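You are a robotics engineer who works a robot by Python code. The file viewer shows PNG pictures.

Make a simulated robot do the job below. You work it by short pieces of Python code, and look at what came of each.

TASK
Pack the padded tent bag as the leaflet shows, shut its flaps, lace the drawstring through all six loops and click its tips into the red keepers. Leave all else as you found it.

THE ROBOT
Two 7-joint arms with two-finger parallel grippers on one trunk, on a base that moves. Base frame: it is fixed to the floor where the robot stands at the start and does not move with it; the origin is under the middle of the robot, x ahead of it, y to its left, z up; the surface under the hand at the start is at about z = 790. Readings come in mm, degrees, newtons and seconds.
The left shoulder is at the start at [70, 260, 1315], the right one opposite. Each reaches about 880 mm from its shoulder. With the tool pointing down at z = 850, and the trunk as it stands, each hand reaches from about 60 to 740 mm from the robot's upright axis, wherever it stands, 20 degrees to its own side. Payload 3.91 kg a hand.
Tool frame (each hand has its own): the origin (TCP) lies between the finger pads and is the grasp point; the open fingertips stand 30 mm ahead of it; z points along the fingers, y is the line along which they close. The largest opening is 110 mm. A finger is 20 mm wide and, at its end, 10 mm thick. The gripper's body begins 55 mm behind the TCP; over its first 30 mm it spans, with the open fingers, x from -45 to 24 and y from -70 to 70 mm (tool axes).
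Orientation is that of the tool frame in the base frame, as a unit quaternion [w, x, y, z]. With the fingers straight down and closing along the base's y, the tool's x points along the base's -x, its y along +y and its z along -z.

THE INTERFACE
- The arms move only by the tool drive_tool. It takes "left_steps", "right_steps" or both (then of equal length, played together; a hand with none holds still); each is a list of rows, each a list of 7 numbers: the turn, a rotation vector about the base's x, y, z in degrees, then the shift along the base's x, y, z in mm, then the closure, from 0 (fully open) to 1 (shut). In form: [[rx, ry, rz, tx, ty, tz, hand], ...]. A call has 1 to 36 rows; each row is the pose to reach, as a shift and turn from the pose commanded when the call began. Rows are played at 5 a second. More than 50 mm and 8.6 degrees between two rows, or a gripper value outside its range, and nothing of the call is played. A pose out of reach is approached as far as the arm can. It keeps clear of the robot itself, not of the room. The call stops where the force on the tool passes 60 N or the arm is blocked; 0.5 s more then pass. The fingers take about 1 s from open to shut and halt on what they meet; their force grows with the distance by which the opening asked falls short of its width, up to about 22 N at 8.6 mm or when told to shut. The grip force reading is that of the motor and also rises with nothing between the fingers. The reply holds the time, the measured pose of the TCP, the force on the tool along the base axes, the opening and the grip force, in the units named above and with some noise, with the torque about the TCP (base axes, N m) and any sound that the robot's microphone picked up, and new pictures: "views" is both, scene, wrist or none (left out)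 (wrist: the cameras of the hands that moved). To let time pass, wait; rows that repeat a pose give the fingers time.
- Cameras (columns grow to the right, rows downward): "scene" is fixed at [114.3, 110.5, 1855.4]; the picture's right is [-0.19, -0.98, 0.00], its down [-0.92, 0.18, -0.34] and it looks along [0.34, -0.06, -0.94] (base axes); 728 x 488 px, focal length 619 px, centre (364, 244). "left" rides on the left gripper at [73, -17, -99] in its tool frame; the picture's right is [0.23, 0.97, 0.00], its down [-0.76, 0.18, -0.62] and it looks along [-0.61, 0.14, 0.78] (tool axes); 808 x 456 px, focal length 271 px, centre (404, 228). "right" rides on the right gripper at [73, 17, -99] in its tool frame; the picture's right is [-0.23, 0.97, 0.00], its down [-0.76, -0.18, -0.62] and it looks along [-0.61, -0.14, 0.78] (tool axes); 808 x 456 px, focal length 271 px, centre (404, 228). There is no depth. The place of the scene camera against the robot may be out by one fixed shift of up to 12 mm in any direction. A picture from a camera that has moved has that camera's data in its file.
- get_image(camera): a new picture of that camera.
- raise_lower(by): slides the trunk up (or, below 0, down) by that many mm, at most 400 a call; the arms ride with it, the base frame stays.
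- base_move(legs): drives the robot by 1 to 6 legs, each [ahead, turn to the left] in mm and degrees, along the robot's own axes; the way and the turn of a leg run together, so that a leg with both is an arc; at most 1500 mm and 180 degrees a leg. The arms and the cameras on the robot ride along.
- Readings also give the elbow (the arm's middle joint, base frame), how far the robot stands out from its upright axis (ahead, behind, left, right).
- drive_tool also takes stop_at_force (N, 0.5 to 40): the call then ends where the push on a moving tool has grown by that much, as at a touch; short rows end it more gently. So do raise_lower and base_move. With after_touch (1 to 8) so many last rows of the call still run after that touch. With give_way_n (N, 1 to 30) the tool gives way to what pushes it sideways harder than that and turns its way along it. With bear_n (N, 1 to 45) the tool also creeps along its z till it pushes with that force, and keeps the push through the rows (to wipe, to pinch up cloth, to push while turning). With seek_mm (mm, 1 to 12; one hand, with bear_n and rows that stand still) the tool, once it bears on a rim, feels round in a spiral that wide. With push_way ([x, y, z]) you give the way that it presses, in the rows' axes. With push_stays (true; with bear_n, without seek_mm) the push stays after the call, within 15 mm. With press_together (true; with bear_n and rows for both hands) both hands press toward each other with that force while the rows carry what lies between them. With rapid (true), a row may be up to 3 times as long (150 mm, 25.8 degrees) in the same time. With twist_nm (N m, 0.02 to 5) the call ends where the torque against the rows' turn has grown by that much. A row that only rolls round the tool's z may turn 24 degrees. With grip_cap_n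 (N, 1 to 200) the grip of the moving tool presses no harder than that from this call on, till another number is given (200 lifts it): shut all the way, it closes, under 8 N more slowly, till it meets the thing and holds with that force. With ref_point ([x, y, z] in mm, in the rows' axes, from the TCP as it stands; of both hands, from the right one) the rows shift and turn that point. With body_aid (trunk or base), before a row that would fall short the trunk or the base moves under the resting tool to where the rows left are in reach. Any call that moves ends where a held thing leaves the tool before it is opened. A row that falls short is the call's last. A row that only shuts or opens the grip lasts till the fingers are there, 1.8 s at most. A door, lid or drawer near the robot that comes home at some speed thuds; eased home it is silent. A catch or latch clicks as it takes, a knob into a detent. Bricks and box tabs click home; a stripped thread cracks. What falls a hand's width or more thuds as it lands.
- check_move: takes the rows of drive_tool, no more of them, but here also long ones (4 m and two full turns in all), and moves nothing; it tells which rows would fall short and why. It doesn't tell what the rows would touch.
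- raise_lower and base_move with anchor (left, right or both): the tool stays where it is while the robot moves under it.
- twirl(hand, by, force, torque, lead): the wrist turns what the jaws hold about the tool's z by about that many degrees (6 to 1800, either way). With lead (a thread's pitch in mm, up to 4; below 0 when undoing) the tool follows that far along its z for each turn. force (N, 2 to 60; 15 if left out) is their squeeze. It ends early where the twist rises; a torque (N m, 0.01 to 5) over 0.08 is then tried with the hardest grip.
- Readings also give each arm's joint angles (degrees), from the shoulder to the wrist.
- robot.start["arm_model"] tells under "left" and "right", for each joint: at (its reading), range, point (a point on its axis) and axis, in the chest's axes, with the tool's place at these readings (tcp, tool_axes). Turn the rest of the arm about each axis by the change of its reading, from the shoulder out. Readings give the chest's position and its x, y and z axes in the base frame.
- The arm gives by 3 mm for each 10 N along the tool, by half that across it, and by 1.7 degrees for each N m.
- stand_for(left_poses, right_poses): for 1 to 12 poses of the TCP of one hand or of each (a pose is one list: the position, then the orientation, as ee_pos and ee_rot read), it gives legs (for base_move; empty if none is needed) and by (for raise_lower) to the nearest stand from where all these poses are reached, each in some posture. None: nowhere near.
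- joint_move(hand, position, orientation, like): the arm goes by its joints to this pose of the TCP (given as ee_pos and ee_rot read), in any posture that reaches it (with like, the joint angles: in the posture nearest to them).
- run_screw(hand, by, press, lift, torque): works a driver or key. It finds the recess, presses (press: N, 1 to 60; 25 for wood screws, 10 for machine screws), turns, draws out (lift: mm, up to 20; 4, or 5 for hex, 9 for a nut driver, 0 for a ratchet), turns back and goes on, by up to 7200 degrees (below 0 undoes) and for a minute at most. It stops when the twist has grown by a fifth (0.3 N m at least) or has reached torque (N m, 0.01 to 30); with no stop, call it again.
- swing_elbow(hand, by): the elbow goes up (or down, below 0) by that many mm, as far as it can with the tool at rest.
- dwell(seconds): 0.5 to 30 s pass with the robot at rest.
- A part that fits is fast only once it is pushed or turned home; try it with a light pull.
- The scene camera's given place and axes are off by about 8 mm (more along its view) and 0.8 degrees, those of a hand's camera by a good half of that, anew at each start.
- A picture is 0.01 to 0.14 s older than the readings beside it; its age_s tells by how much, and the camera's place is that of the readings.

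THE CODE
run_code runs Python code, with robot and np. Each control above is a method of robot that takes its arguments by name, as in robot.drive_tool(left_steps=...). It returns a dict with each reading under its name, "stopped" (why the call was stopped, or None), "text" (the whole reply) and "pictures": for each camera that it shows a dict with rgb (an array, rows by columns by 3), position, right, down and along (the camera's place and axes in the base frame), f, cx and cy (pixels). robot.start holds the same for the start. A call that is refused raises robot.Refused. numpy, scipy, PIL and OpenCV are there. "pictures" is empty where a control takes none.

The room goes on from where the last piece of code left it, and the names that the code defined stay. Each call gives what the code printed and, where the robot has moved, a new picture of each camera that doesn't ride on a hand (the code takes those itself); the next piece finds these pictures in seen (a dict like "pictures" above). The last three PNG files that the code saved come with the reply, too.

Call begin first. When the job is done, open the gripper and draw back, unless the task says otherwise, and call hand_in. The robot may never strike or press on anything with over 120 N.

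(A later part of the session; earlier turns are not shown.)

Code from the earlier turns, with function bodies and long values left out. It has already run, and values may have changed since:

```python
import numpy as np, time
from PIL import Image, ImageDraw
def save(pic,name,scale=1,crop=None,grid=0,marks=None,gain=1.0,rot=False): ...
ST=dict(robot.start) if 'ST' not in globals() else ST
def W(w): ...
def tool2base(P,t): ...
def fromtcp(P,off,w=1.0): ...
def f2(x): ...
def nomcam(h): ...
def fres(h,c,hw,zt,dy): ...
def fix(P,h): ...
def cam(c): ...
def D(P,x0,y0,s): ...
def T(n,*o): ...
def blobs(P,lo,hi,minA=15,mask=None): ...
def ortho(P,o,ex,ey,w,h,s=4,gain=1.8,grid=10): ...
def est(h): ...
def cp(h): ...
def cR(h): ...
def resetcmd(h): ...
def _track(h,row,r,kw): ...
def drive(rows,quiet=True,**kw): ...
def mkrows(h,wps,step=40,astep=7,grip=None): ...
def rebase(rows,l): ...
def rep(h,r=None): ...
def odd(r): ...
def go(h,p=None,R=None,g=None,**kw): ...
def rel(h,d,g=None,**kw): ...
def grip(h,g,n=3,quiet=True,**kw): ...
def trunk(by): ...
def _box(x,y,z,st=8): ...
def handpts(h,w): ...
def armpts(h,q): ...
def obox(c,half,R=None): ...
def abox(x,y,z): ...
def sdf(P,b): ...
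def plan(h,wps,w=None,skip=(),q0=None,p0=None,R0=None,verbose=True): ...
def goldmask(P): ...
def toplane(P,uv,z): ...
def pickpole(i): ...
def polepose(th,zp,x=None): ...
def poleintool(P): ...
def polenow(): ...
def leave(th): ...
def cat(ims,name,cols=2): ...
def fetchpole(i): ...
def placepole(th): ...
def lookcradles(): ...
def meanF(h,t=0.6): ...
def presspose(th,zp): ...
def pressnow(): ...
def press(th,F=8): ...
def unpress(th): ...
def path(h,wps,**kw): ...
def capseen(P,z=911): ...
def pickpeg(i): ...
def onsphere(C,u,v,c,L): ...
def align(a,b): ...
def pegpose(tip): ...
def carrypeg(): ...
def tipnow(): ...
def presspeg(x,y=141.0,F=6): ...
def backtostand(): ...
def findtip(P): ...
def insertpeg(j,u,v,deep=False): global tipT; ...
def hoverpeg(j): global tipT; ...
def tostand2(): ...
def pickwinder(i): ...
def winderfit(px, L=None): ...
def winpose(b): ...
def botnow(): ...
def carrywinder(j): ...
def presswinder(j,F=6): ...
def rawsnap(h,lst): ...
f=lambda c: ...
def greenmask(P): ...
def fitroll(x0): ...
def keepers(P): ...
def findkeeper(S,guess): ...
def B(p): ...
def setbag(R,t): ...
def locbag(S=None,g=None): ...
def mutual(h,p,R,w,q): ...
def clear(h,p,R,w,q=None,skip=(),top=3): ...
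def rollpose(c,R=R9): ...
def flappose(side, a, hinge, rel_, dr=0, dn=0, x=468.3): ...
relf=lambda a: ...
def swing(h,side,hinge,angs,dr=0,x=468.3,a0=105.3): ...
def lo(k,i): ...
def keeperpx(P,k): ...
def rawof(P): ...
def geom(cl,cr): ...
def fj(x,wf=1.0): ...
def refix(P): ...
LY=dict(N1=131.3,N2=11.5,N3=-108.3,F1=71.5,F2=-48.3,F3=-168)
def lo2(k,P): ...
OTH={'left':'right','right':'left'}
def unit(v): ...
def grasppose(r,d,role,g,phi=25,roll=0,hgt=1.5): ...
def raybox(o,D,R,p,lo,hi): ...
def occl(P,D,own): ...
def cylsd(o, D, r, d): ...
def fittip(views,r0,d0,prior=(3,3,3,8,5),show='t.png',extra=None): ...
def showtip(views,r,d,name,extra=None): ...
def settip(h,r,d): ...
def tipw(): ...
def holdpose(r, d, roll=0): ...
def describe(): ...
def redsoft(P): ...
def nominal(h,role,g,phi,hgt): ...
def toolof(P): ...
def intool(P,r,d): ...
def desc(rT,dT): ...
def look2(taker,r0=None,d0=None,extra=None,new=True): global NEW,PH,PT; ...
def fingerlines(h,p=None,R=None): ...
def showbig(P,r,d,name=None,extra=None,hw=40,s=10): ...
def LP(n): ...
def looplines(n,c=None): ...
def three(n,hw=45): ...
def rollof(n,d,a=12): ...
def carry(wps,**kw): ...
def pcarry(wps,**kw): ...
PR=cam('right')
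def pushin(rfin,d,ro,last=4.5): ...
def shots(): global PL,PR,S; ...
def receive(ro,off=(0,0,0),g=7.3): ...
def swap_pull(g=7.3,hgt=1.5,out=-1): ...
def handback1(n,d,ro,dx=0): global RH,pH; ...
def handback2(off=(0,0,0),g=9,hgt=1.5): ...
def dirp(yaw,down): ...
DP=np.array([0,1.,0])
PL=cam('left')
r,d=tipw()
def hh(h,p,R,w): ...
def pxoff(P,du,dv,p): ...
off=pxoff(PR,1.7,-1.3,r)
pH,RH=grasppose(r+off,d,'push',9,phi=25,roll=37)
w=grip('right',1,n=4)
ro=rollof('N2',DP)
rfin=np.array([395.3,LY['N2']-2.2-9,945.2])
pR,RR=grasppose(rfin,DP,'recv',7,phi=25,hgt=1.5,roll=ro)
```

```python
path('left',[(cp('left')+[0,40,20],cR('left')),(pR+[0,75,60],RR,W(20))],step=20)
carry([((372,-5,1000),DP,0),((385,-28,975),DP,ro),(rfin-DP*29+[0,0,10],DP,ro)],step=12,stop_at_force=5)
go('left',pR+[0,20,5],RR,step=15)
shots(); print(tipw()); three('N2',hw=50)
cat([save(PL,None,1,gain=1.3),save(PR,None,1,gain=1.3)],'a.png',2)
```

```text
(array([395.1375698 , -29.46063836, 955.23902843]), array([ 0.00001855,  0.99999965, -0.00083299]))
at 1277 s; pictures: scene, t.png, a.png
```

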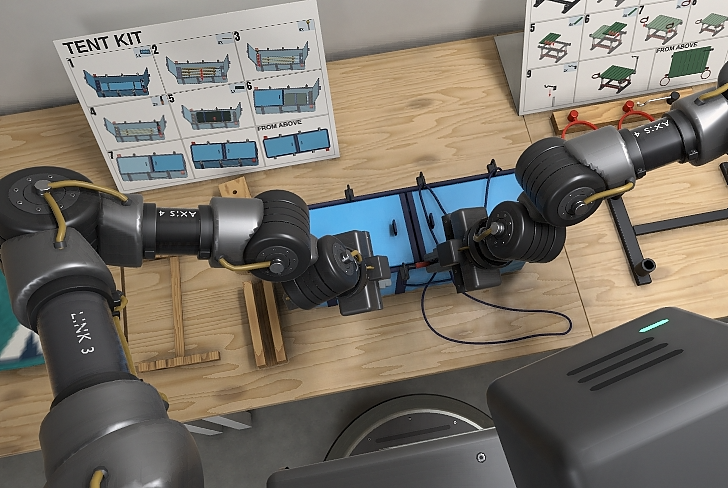

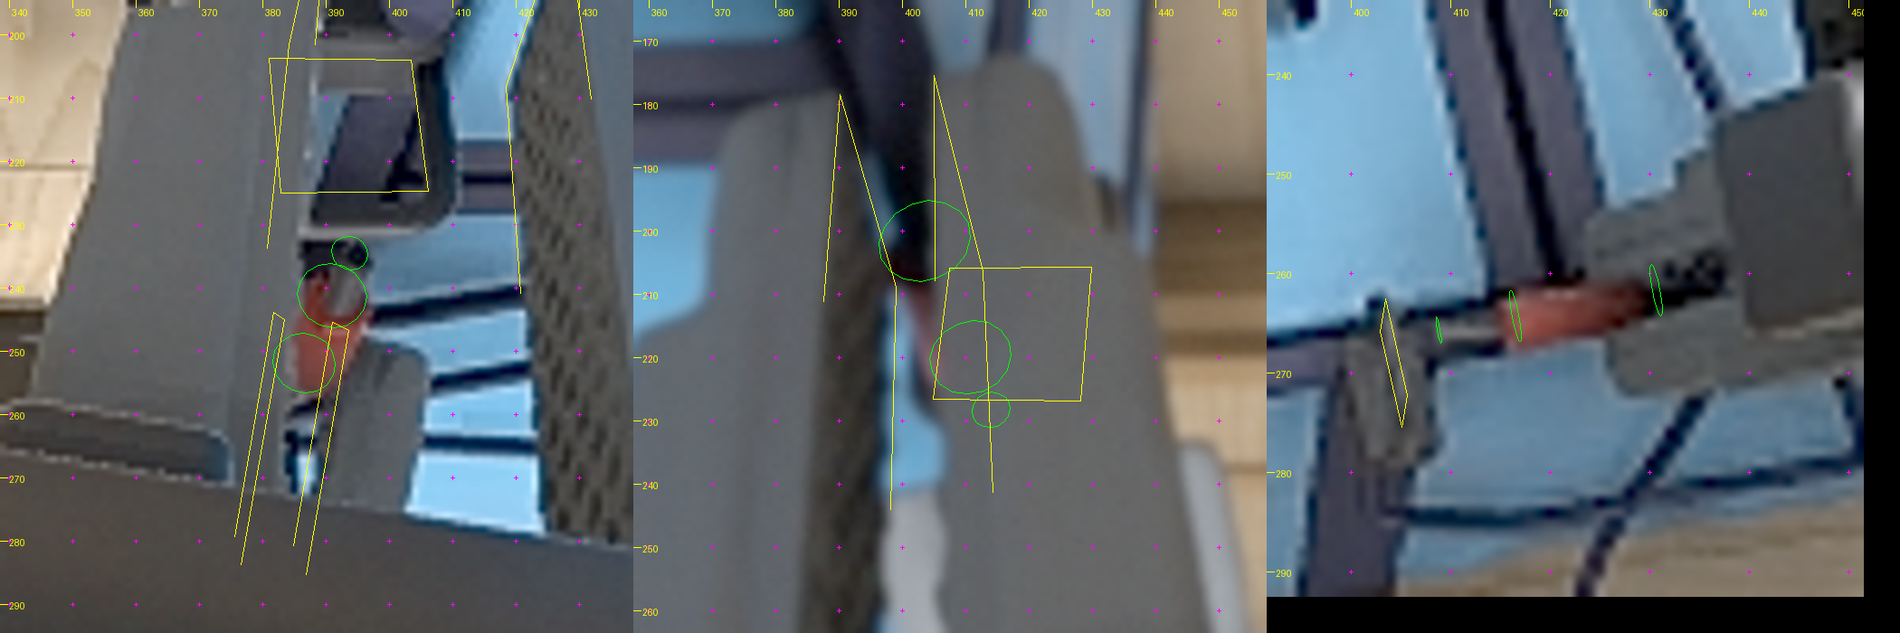

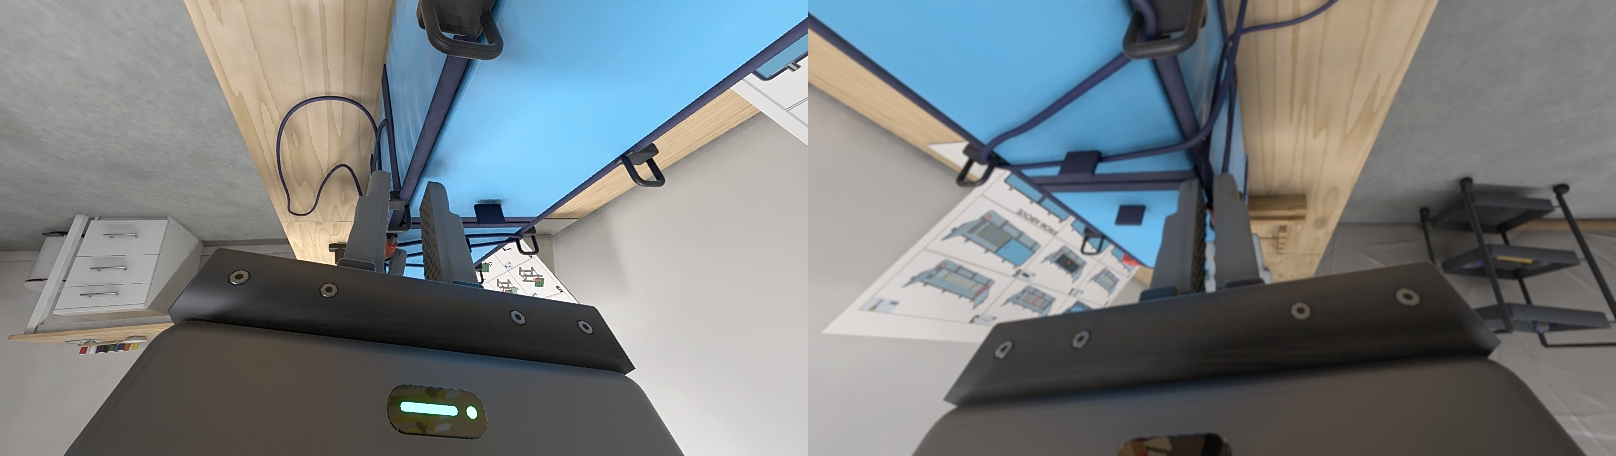

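```python
ok=pushin(rfin,DP,ro)
shots(); three('N2')
```

```text
[395.4  -3.  945.1] [-0.1  0.3 -0.3]
[395.3  -1.7 945. ] [-0.5  0.2 -0.4]
[395.3  -0.1 944.8] [-0.3  0.1  0.4]
at 1284 s; pictures: scene, t.png
```

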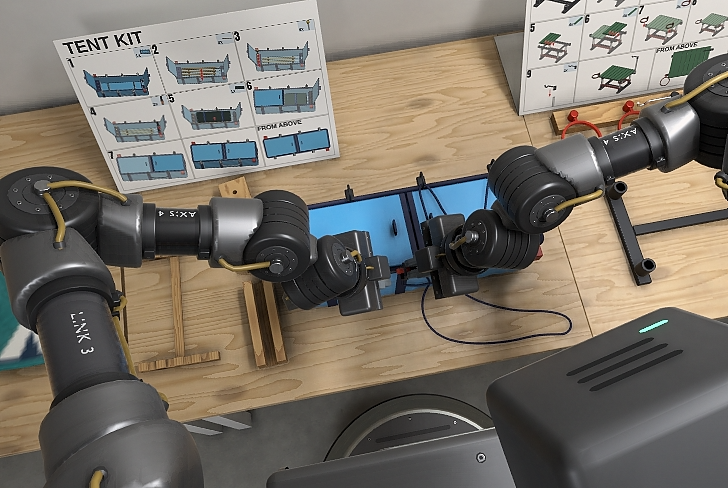

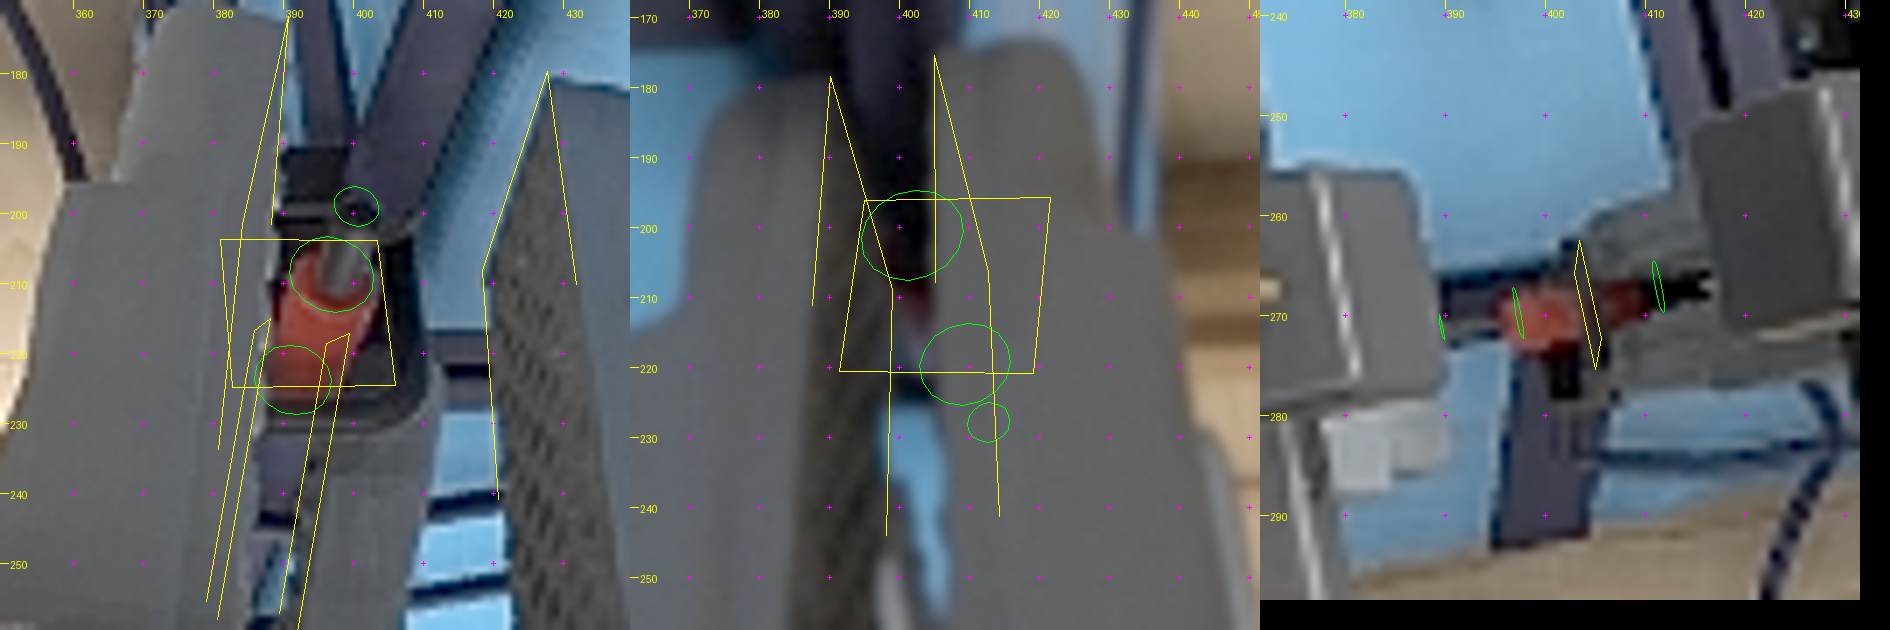

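```python
rd=receive(ro,(0,0,0.4))
shots(); three('N2')
```

```text
[ 0.1 -0.8  0.1]
[-0.2  0.8  0. ]
[0.1 0.  0.1]
{'role': 'recv', 'grip': 7.3, 'hgt': 1.5, 'phi': 25.0, 'yoff': 0.1, 'yaw': -0.0}
at 1288 s; pictures: scene, t.png
```

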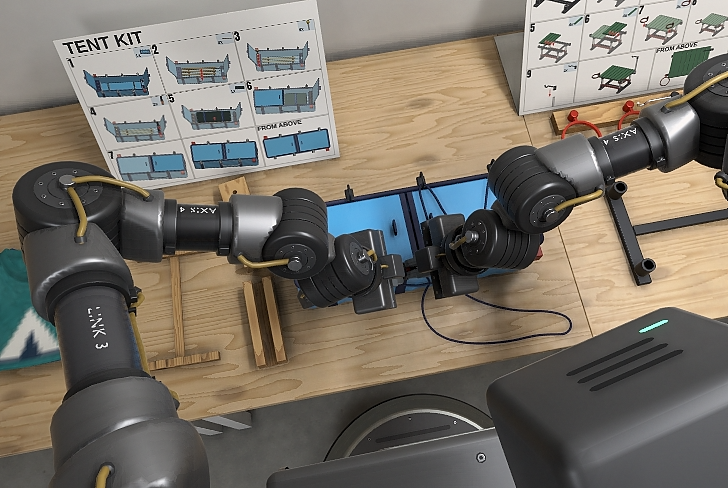

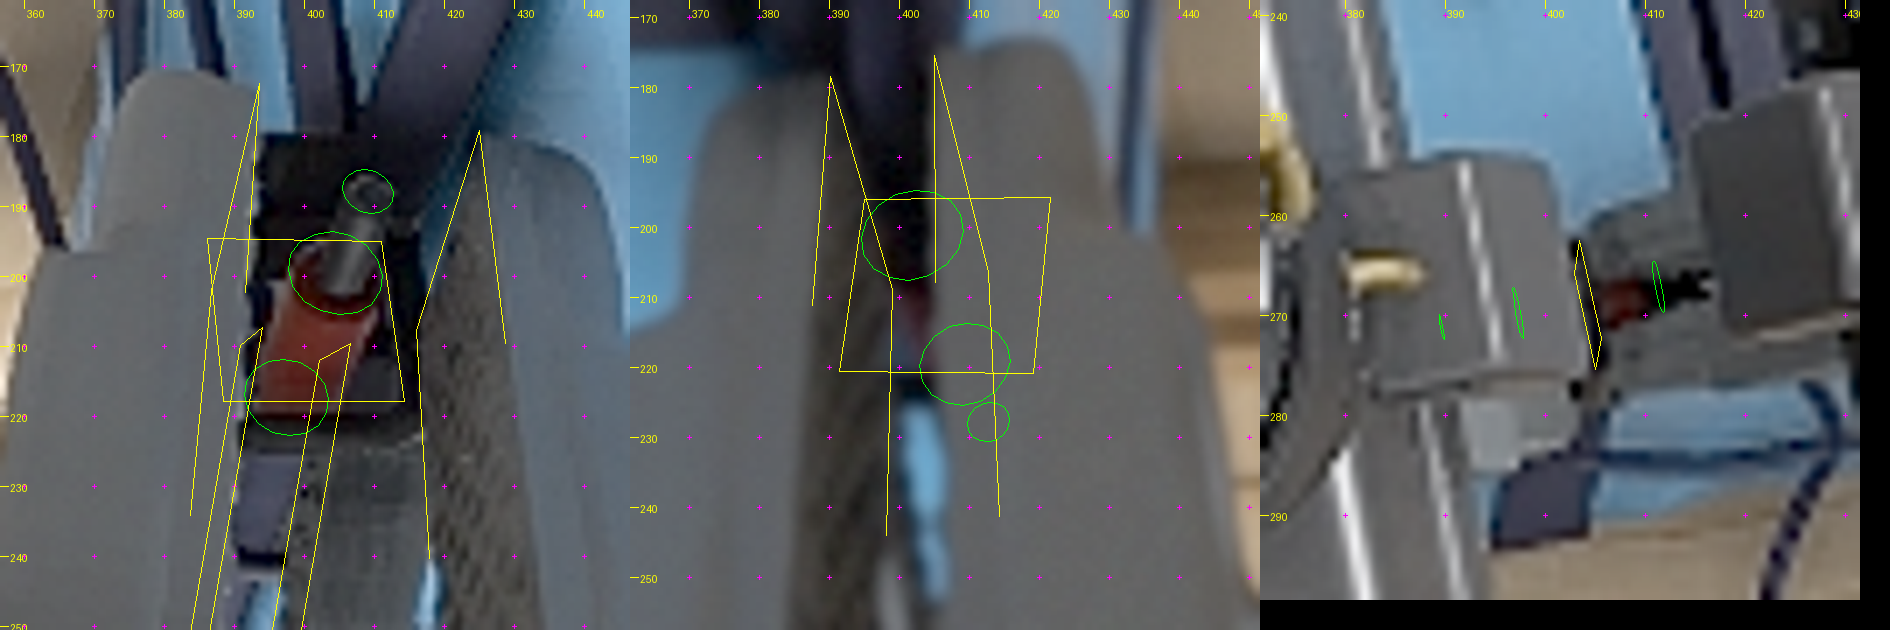

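```python
swap_pull(7.3,1.5,-1)
shots(); three('N2'); Image.open('t.png').save('u.png')
handback1('N2',DP,-4,3)
```

```text
w 6.9 [ 0.3 -0.4 -0.4] [-0.7, 0.1, 0.3]
[ 0.2 -0.3  0.2] 6.9
[ 0.6 -1.5  0.1]
[-1.  -0.1 -0.1]
[394.  84. 976.] ikerr 0.0 [  76   30 -110  120  -44  -24   76] [(13.0, 'finger', 'lidL'), (13.7, 'finger', 'wallN'), (38.4, 'finger', 'N1')]
[397. 111. 999.] ikerr 0.0 [  79   34 -109  123  -46  -21   76] [(23.9, 'finger', 'N1'), (35.7, 'finger', 'lidL'), (36.4, 'finger', 'wallN')]
[397. 103. 999.] ikerr 0.1 [  79   33 -109  123  -46  -22   77] [(30.9, 'finger', 'N1'), (35.7, 'finger', 'lidL'), (36.4, 'finger', 'wallN')]
[-0.9 -0.3  0.6]
[ 396.   29. 1019.] ikerr 0.0 [  80   12 -103  114  -54  -23   93] [(30.8, 'finger', 'N2'), (54.6, 'finger', 'lidL'), (54.7, 'finger', 'N2b')]
[ 396.   44. 1004.] ikerr 0.0 [  78   10 -104  111  -53  -24   91] [(16.5, 'hand', 'other'), (38.9, 'finger', 'N2'), (40.9, 'finger', 'lidL')]
[396.  54. 999.] ikerr 0.1 [  77    8 -104  109  -53  -24   91] [(5.9, 'hand', 'other'), (35.9, 'finger', 'lidL'), (36.9, 'finger', 'wallN')]
(array([397.8386238 ,  66.84252706, 978.08168984]), array([ 0.00031291,  0.99999995, -0.0000032 ]))
at 1302 s; pictures: scene, u.png, t.png
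```

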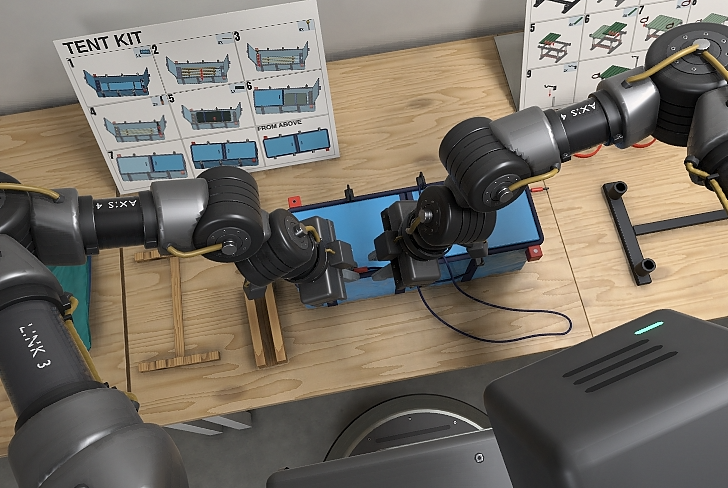

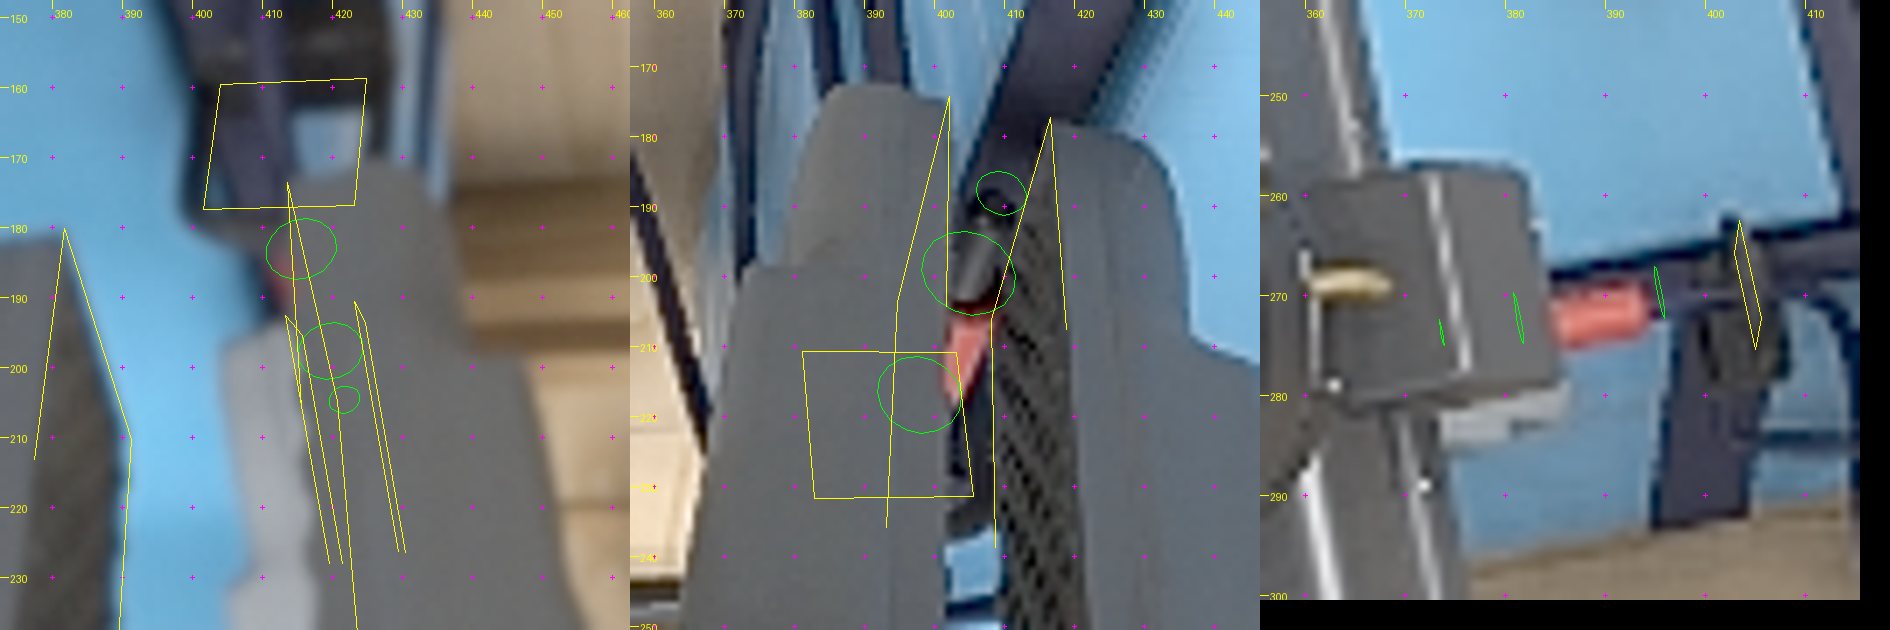

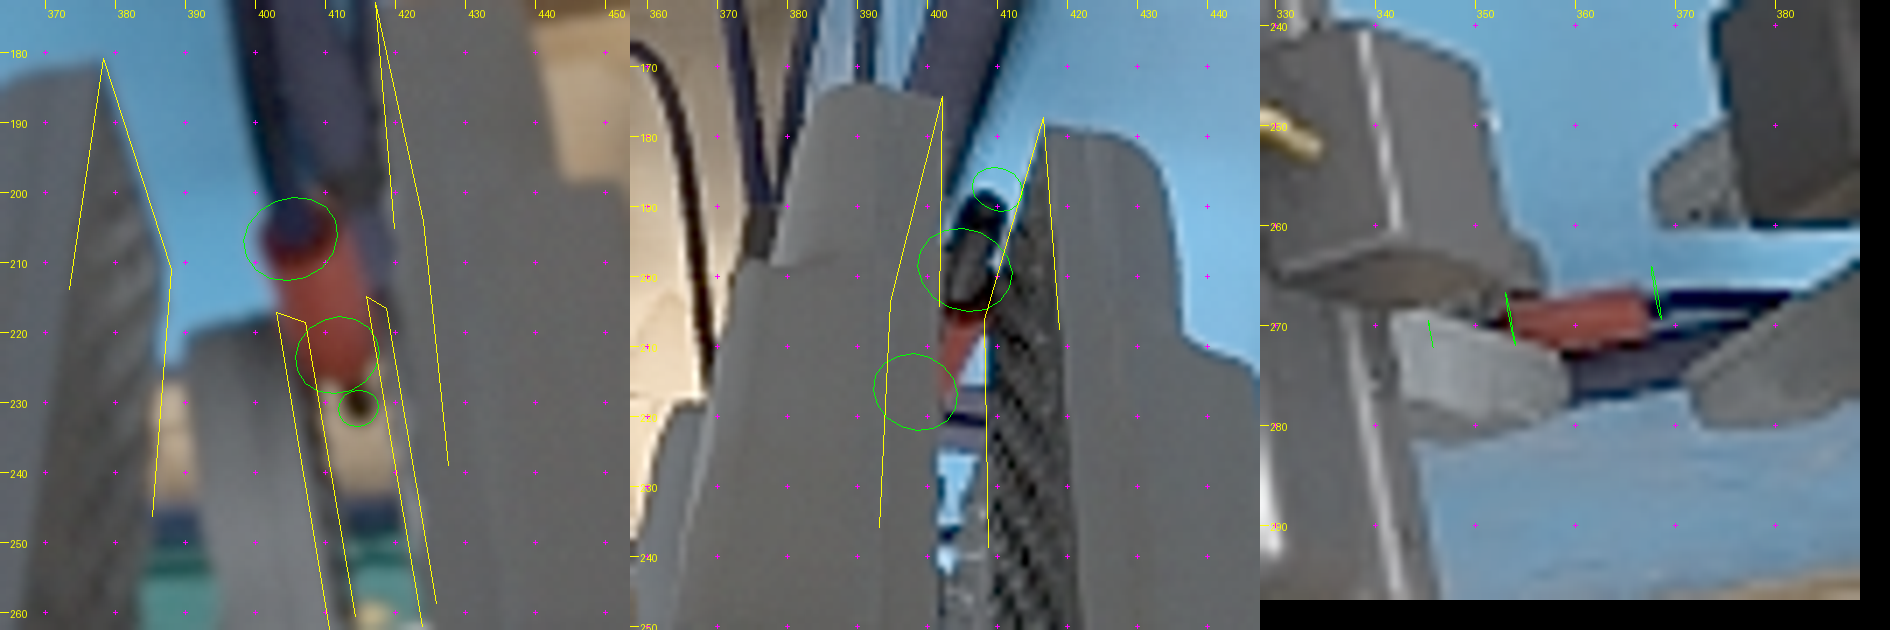

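```python
r,d=tipw(); r=r+np.array([-0.5,-1.1,-0.65]); d=unit(d+[0,0,0.035]); settip('left',r,d); describe()
pH,RH=grasppose(r,d,'push',9,phi=25,roll=-4,hgt=1.5)
handback2()
ro=rollof('F1',DP); rfin=np.array([541.3,LY['F1']-2.2-9,945.2]); print(ro)
pR,RR=grasppose(rfin,DP,'recv',7,phi=25,hgt=1.5,roll=ro)
plan('left',[(cp('left')+[15,25,25],cR('left')),(pR+[0,65,60],RR),(pR+[0,20,5],RR),(pR,RR)],w=20)
WA=[((440,72,985),DP,0),((520,65,1000),DP,ro),((555,45,1025),DP,ro)]
pcarry(WA+[((545,32,975),DP,ro),(rfin-DP*31+[0,0,14],DP,ro),(rfin-DP*30,DP,ro),(rfin,DP,ro)])
```

```text
tip in left recv grip 6.2 hgt 1.4 phi 27.0 yoff -0.5 yaw 0.1
[0.2 0.5 0. ]
6.6 [ 1.  -0.3 -0.4] [-1.2, 0.2, -0.4]
(array([397.30355994,  65.84344535, 977.49772765]), array([0.00049311, 0.99939706, 0.03471695]))
12.0
[ 411.  143. 1030.] ikerr 0.0 [  84   40 -109  125  -47  -15   75] [(44.0, 'finger', 'N1'), (55.2, 'hand', 'other'), (65.5, 'finger', 'lidL')]
[ 546.  162. 1026.] ikerr 0.0 [  87   28 -110   82  -54   24   60] [(45.1, 'finger', 'N1'), (57.6, 'hand', 'other'), (64.8, 'finger', 'lidL')]
[546. 117. 971.] ikerr 0.0 [  81   21 -111   74  -50   22   60] [(9.9, 'finger', 'lidL'), (10.5, 'finger', 'wallF'), (21.9, 'finger', 'F1')]
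[546.  97. 966.] ikerr 0.0 [  80   18 -111   73  -50   21   61] [(1.9, 'finger', 'F1'), (5.3, 'finger', 'lidL'), (5.5, 'finger', 'wallF')]
[ 440.   59. 1006.] ikerr 0.0 [  79    8 -102   99  -53  -12   85] [(17.3, 'hand', 'other'), (42.0, 'finger', 'lidL'), (46.8, 'finger', 'wallN')]
[ 524.   52. 1021.] ikerr 0.0 [  82    3 -102   71  -56   16   73] [(32.8, 'hand', 'other'), (45.0, 'finger', 'lidL'), (55.3, 'finger', 'tabL')]
[ 559.   32. 1046.] ikerr 0.0 [  85    3 -103   64  -58   23   68] [(50.5, 'finger', 'F1'), (70.0, 'finger', 'wallF'), (70.1, 'finger', 'lidL')]
[549.  19. 996.] ikerr 0.0 [  81    5 -105   64  -55   20   66] [(31.4, 'finger', 'F1'), (34.9, 'finger', 'lidL'), (34.9, 'finger', 'wallF')]
[546.  16. 980.] ikerr 0.3 [  79    5 -105   64  -54   19   65] [(18.6, 'finger', 'wallF'), (18.7, 'finger', 'lidL'), (29.2, 'finger', 'F1')]
[546.  17. 966.] ikerr 0.2 [  78    4 -106   62  -53   19   64] [(5.3, 'finger', 'wallF'), (5.4, 'finger', 'lidL'), (26.8, 'finger', 'F1b')]
[546.  47. 966.] ikerr 0.0 [  78   -1 -107   57  -53   20   65] [(-1.9, 'finger', 'F1'), (5.3, 'finger', 'wallF'), (5.4, 'finger', 'lidL')]
at 1308 s; pictures: scene, t.png
```

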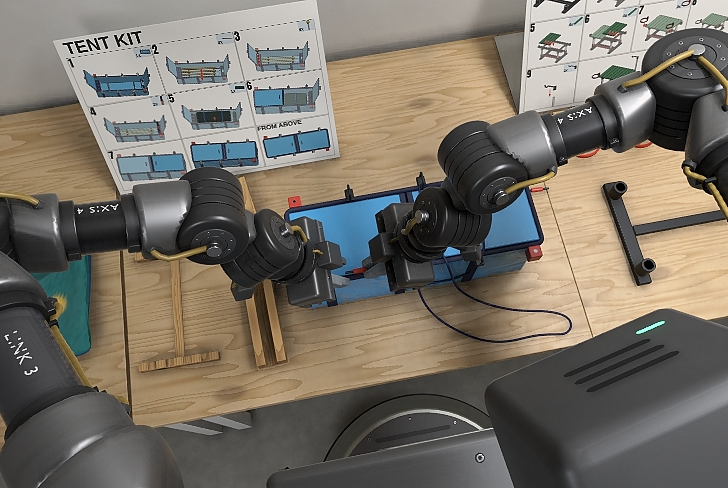

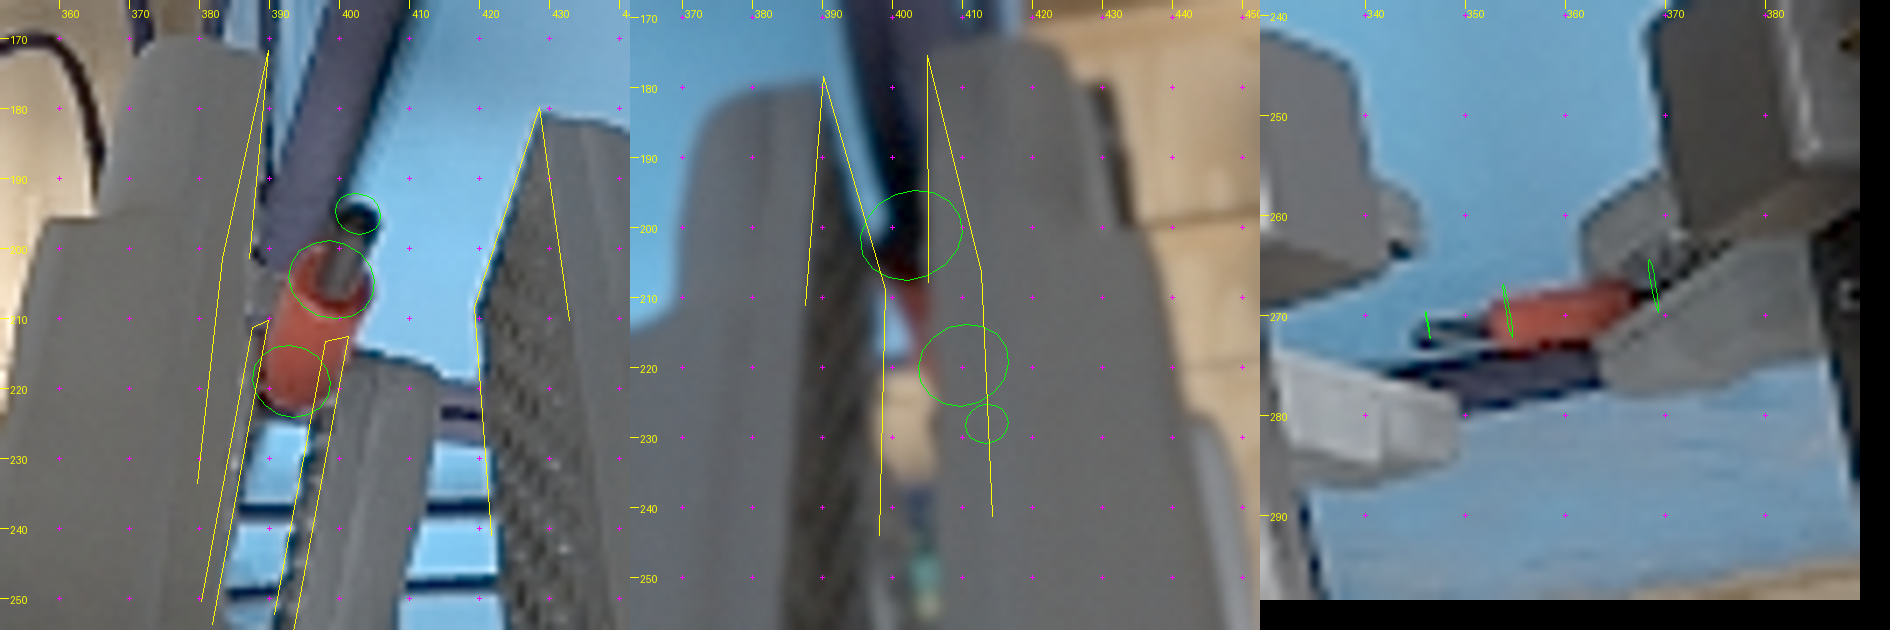

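```python
plan('left',[(cp('left')+[15,25,25],cR('left')),(pR+[0,125,60],RR)],w=20)
path('left',[(cp('left')+[15,25,25],cR('left')),(pR+[0,125,60],RR)],step=25)
WA=[((440,85,982),DP,0),((510,95,982),DP,ro),((552,95,982),DP,ro)]
pcarry(WA)
r_=carry(WA,step=12,stop_at_force=5); print(meanF('right',0.5))
assert not r_['stopped']
carry([((545,40,975),DP,ro),(rfin-DP*30+[0,0,14],DP,ro),(rfin-DP*29+[0,0,3],DP,ro)],step=10,stop_at_force=5)
path('left',[(pR+[0,45,35],RR),(pR+[0,20,5],RR)],step=15)
shots(); print(tipw()); three('F1',hw=50)
cat([save(PL,None,1,gain=1.3),save(PR,None,1,gain=1.3)],'a.png',2)
```

```text
[ 411.  143. 1030.] ikerr 0.0 [  84   40 -109  125  -47  -15   75] [(44.0, 'finger', 'N1'), (55.2, 'hand', 'other'), (65.5, 'finger', 'lidL')]
[ 546.  222. 1026.] ikerr 0.0 [  88   34 -112   81  -55   27   54] [(47.1, 'finger', 'N1'), (64.7, 'hand', 'other'), (64.8, 'finger', 'lidL')]
[ 440.   72. 1003.] ikerr 0.0 [  79    6 -102   98  -53  -12   86] [(36.2, 'finger', 'lidL'), (37.1, 'finger', 'wallN'), (49.5, 'finger', 'N1')]
[ 514.   82. 1003.] ikerr 0.1 [  81   -1 -102   68  -56   15   74] [(20.5, 'finger', 'F1'), (36.4, 'finger', 'lidL'), (37.7, 'finger', 'wallF')]
[ 556.   82. 1003.] ikerr 0.0 [  82   -6 -106   53  -56   24   67] [(20.1, 'finger', 'F1'), (38.9, 'finger', 'lidL'), (38.9, 'finger', 'wallF')]
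[-0.2  0.1  0. ]
(array([541.1567804 ,  30.96438294, 948.42207196]), array([-0.00017267,  0.99999991,  0.00039136]))
at 1324 s; pictures: scene, t.png, a.png
```

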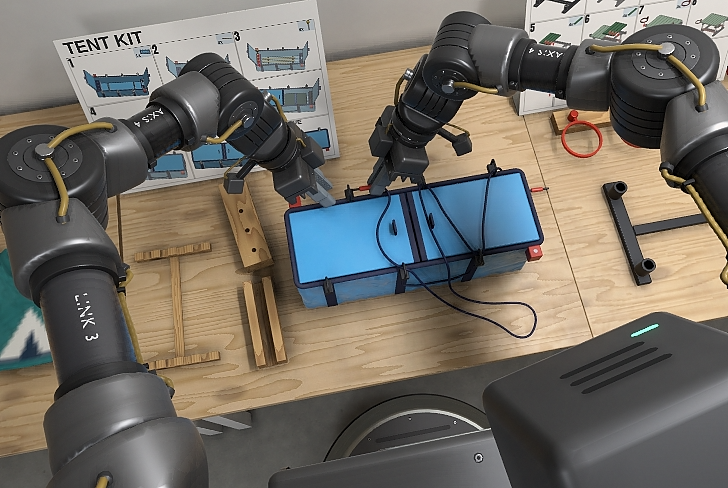

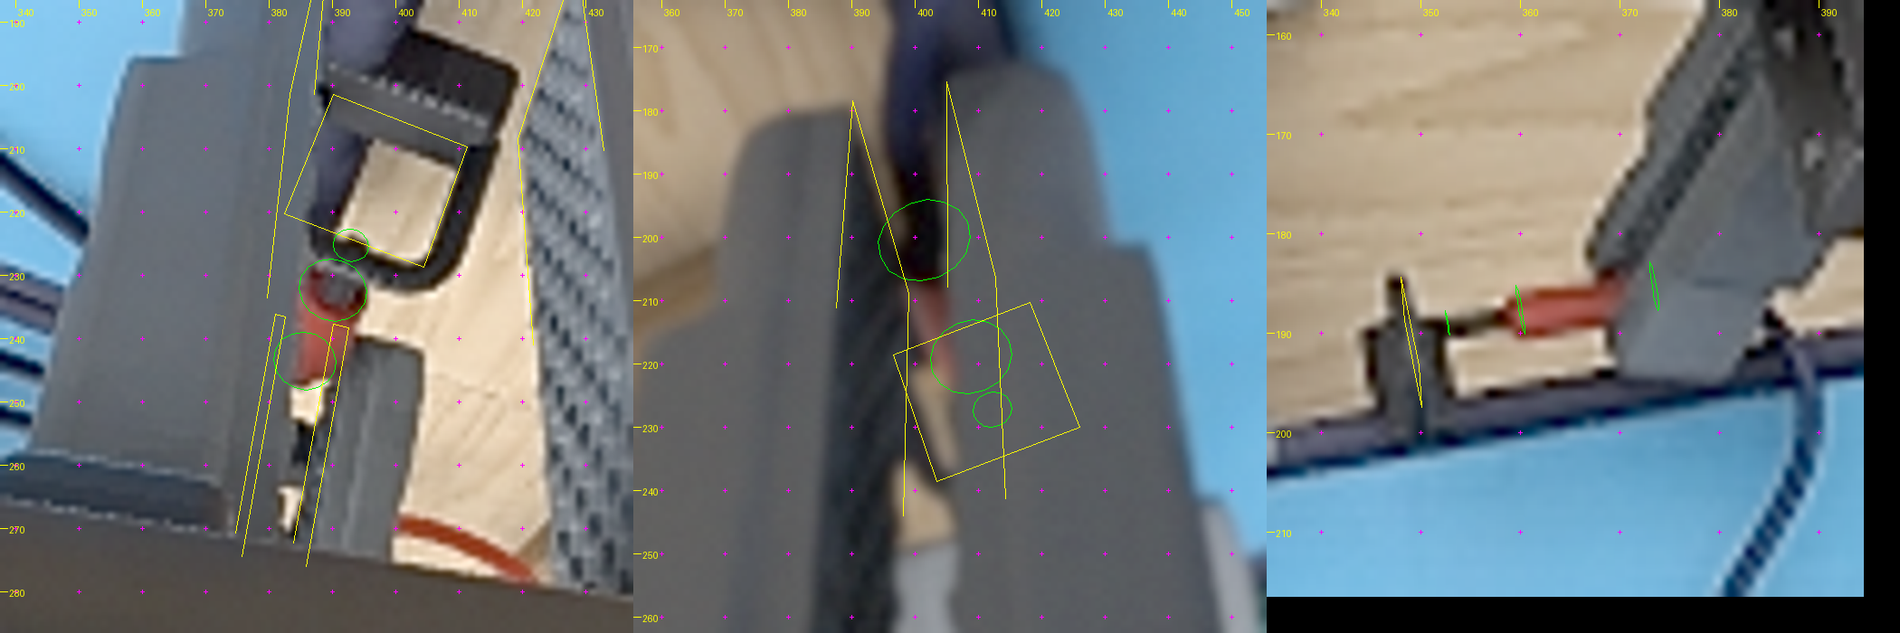

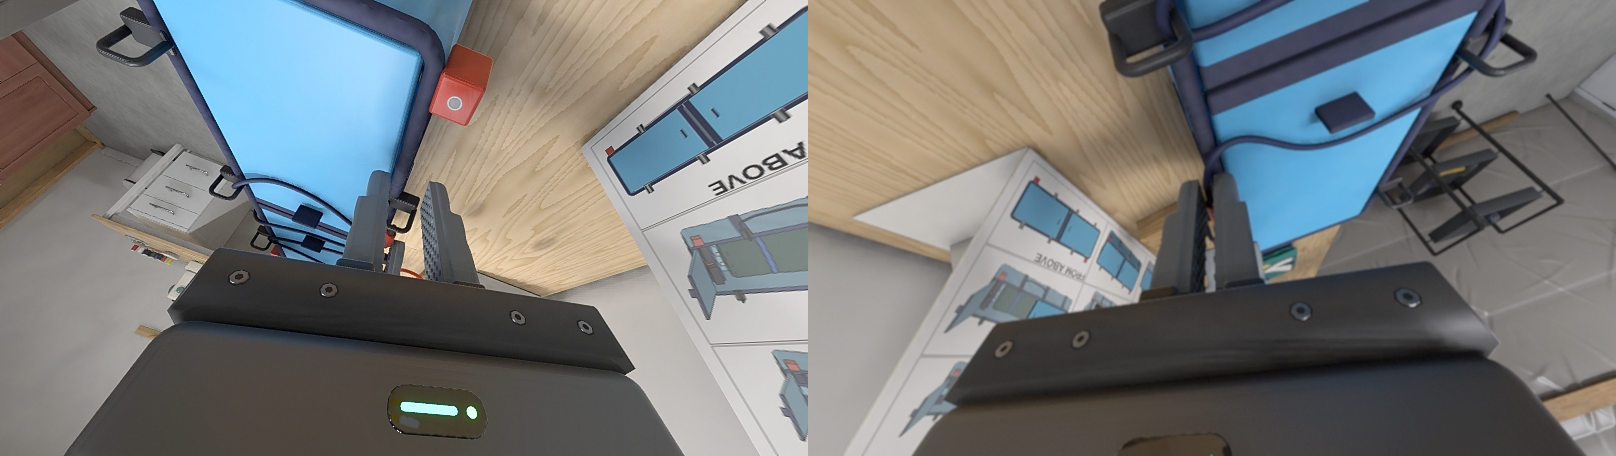

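```python
rfin=np.array([541.3,LY['F1']-2.0-9,945.2])
ok=pushin(rfin,DP,ro)
if ok: rd=receive(ro,(0,0,0),g=7.4)
shots(); three('F1')
```

```text
[541.4  56.9 945.4] [-0.1 -0.7 -0.9]
[541.5  58.3 945.2] [0.8 0.2 0. ]
[541.5  59.7 945.3] [-0.1 -0.3  0.5]
[-0.9 -0.7  0.1]
[ 1.1  0.2 -0.3]
[ 0.1  0.5 -0.8]
{'role': 'recv', 'grip': 7.4, 'hgt': 1.5, 'phi': 25.0, 'yoff': 0.0, 'yaw': 0.0}
at 1335 s; pictures: scene, t.png
```

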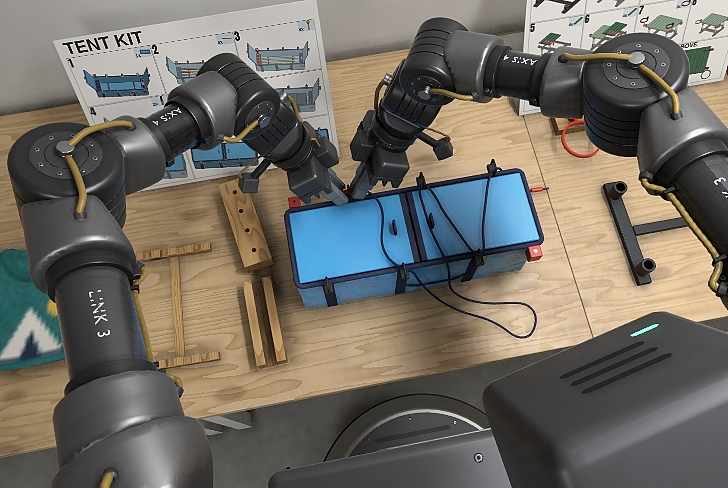

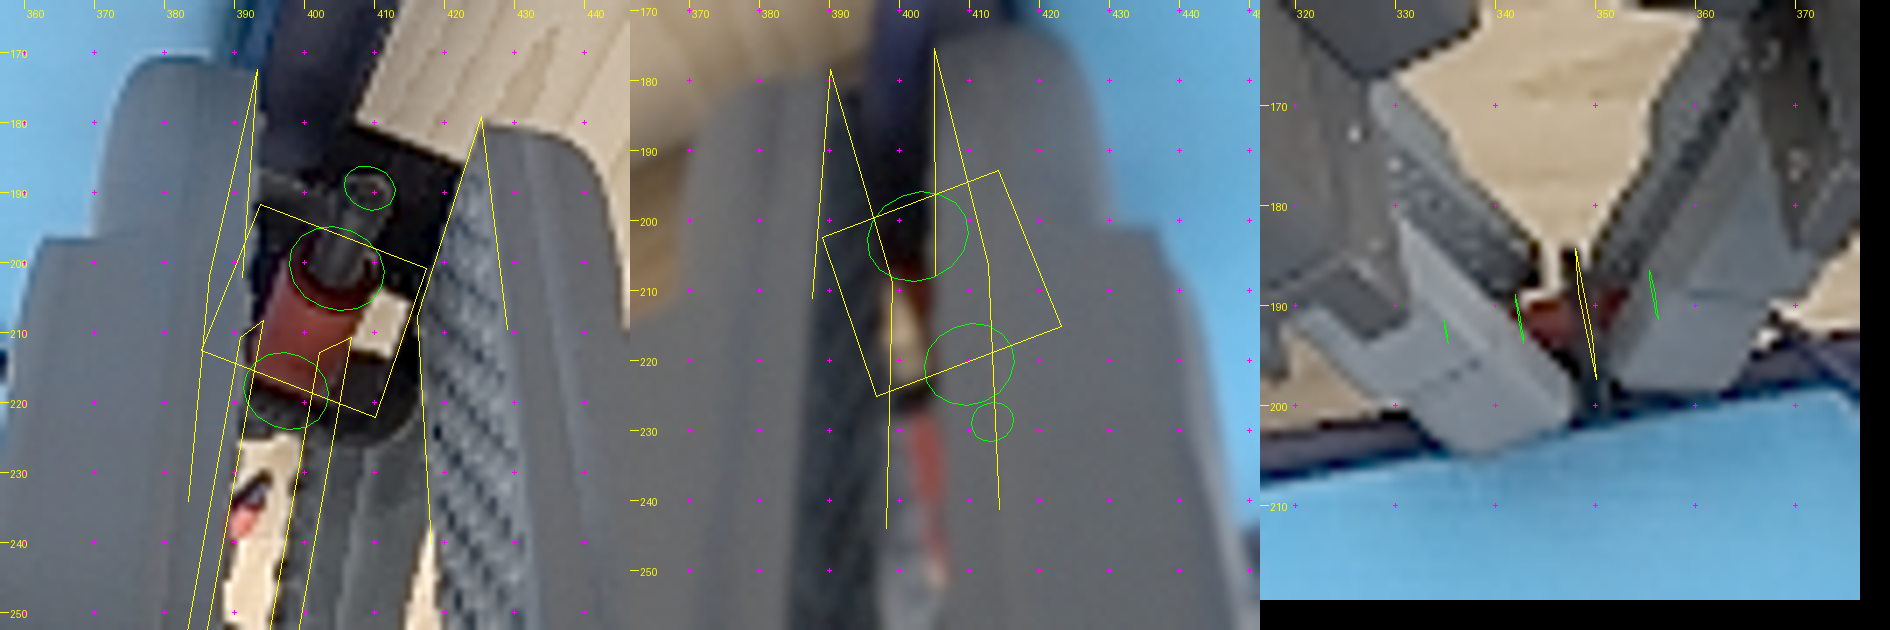

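```python
swap_pull(7.4,1.5,1)
shots(); three('F1'); Image.open('t.png').save('u.png')
handback1('F1',DP,ro,-2)
```

```text
w 6.9 [-0.1  0.8 -0.1] [0.5, -0.3, -0.5]
[0.2 0.4 0. ] 6.9
[ 0.  -0.2 -0.4]
[ 0.5  0.7 -0.4]
[546. 144. 976.] ikerr 0.0 [  82   25 -111   77  -51   23   58] [(12.4, 'finger', 'keepL'), (14.6, 'finger', 'lidL'), (14.6, 'finger', 'wallF')]
[544. 171. 999.] ikerr 0.0 [  85   29 -111   80  -53   24   58] [(31.4, 'finger', 'keepL'), (36.7, 'finger', 'lidL'), (36.7, 'finger', 'wallF')]
[544. 163. 999.] ikerr 0.1 [  85   28 -110   80  -53   23   58] [(31.4, 'finger', 'keepL'), (36.7, 'finger', 'lidL'), (36.7, 'finger', 'wallF')]
[ 0.6 -0.1 -0.1]
[ 544.   89. 1019.] ikerr 0.0 [  82   -5 -102   58  -58   20   69] [(29.6, 'finger', 'F1'), (53.3, 'finger', 'F1b'), (55.6, 'finger', 'wallF')]
[ 544.  104. 1004.] ikerr 0.0 [  81   -8 -103   53  -57   21   68] [(16.4, 'hand', 'other'), (38.5, 'finger', 'F1'), (42.2, 'finger', 'wallF')]
[544. 114. 999.] ikerr 0.0 [  80  -10 -104   50  -57   22   67] [(5.8, 'hand', 'other'), (37.5, 'finger', 'lidL'), (37.6, 'finger', 'wallF')]
(array([539.16535708, 127.06087224, 978.17180393]), array([0.00012019, 0.99999965, 0.00082219]))
at 1350 s; pictures: scene, u.png, t.png
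```

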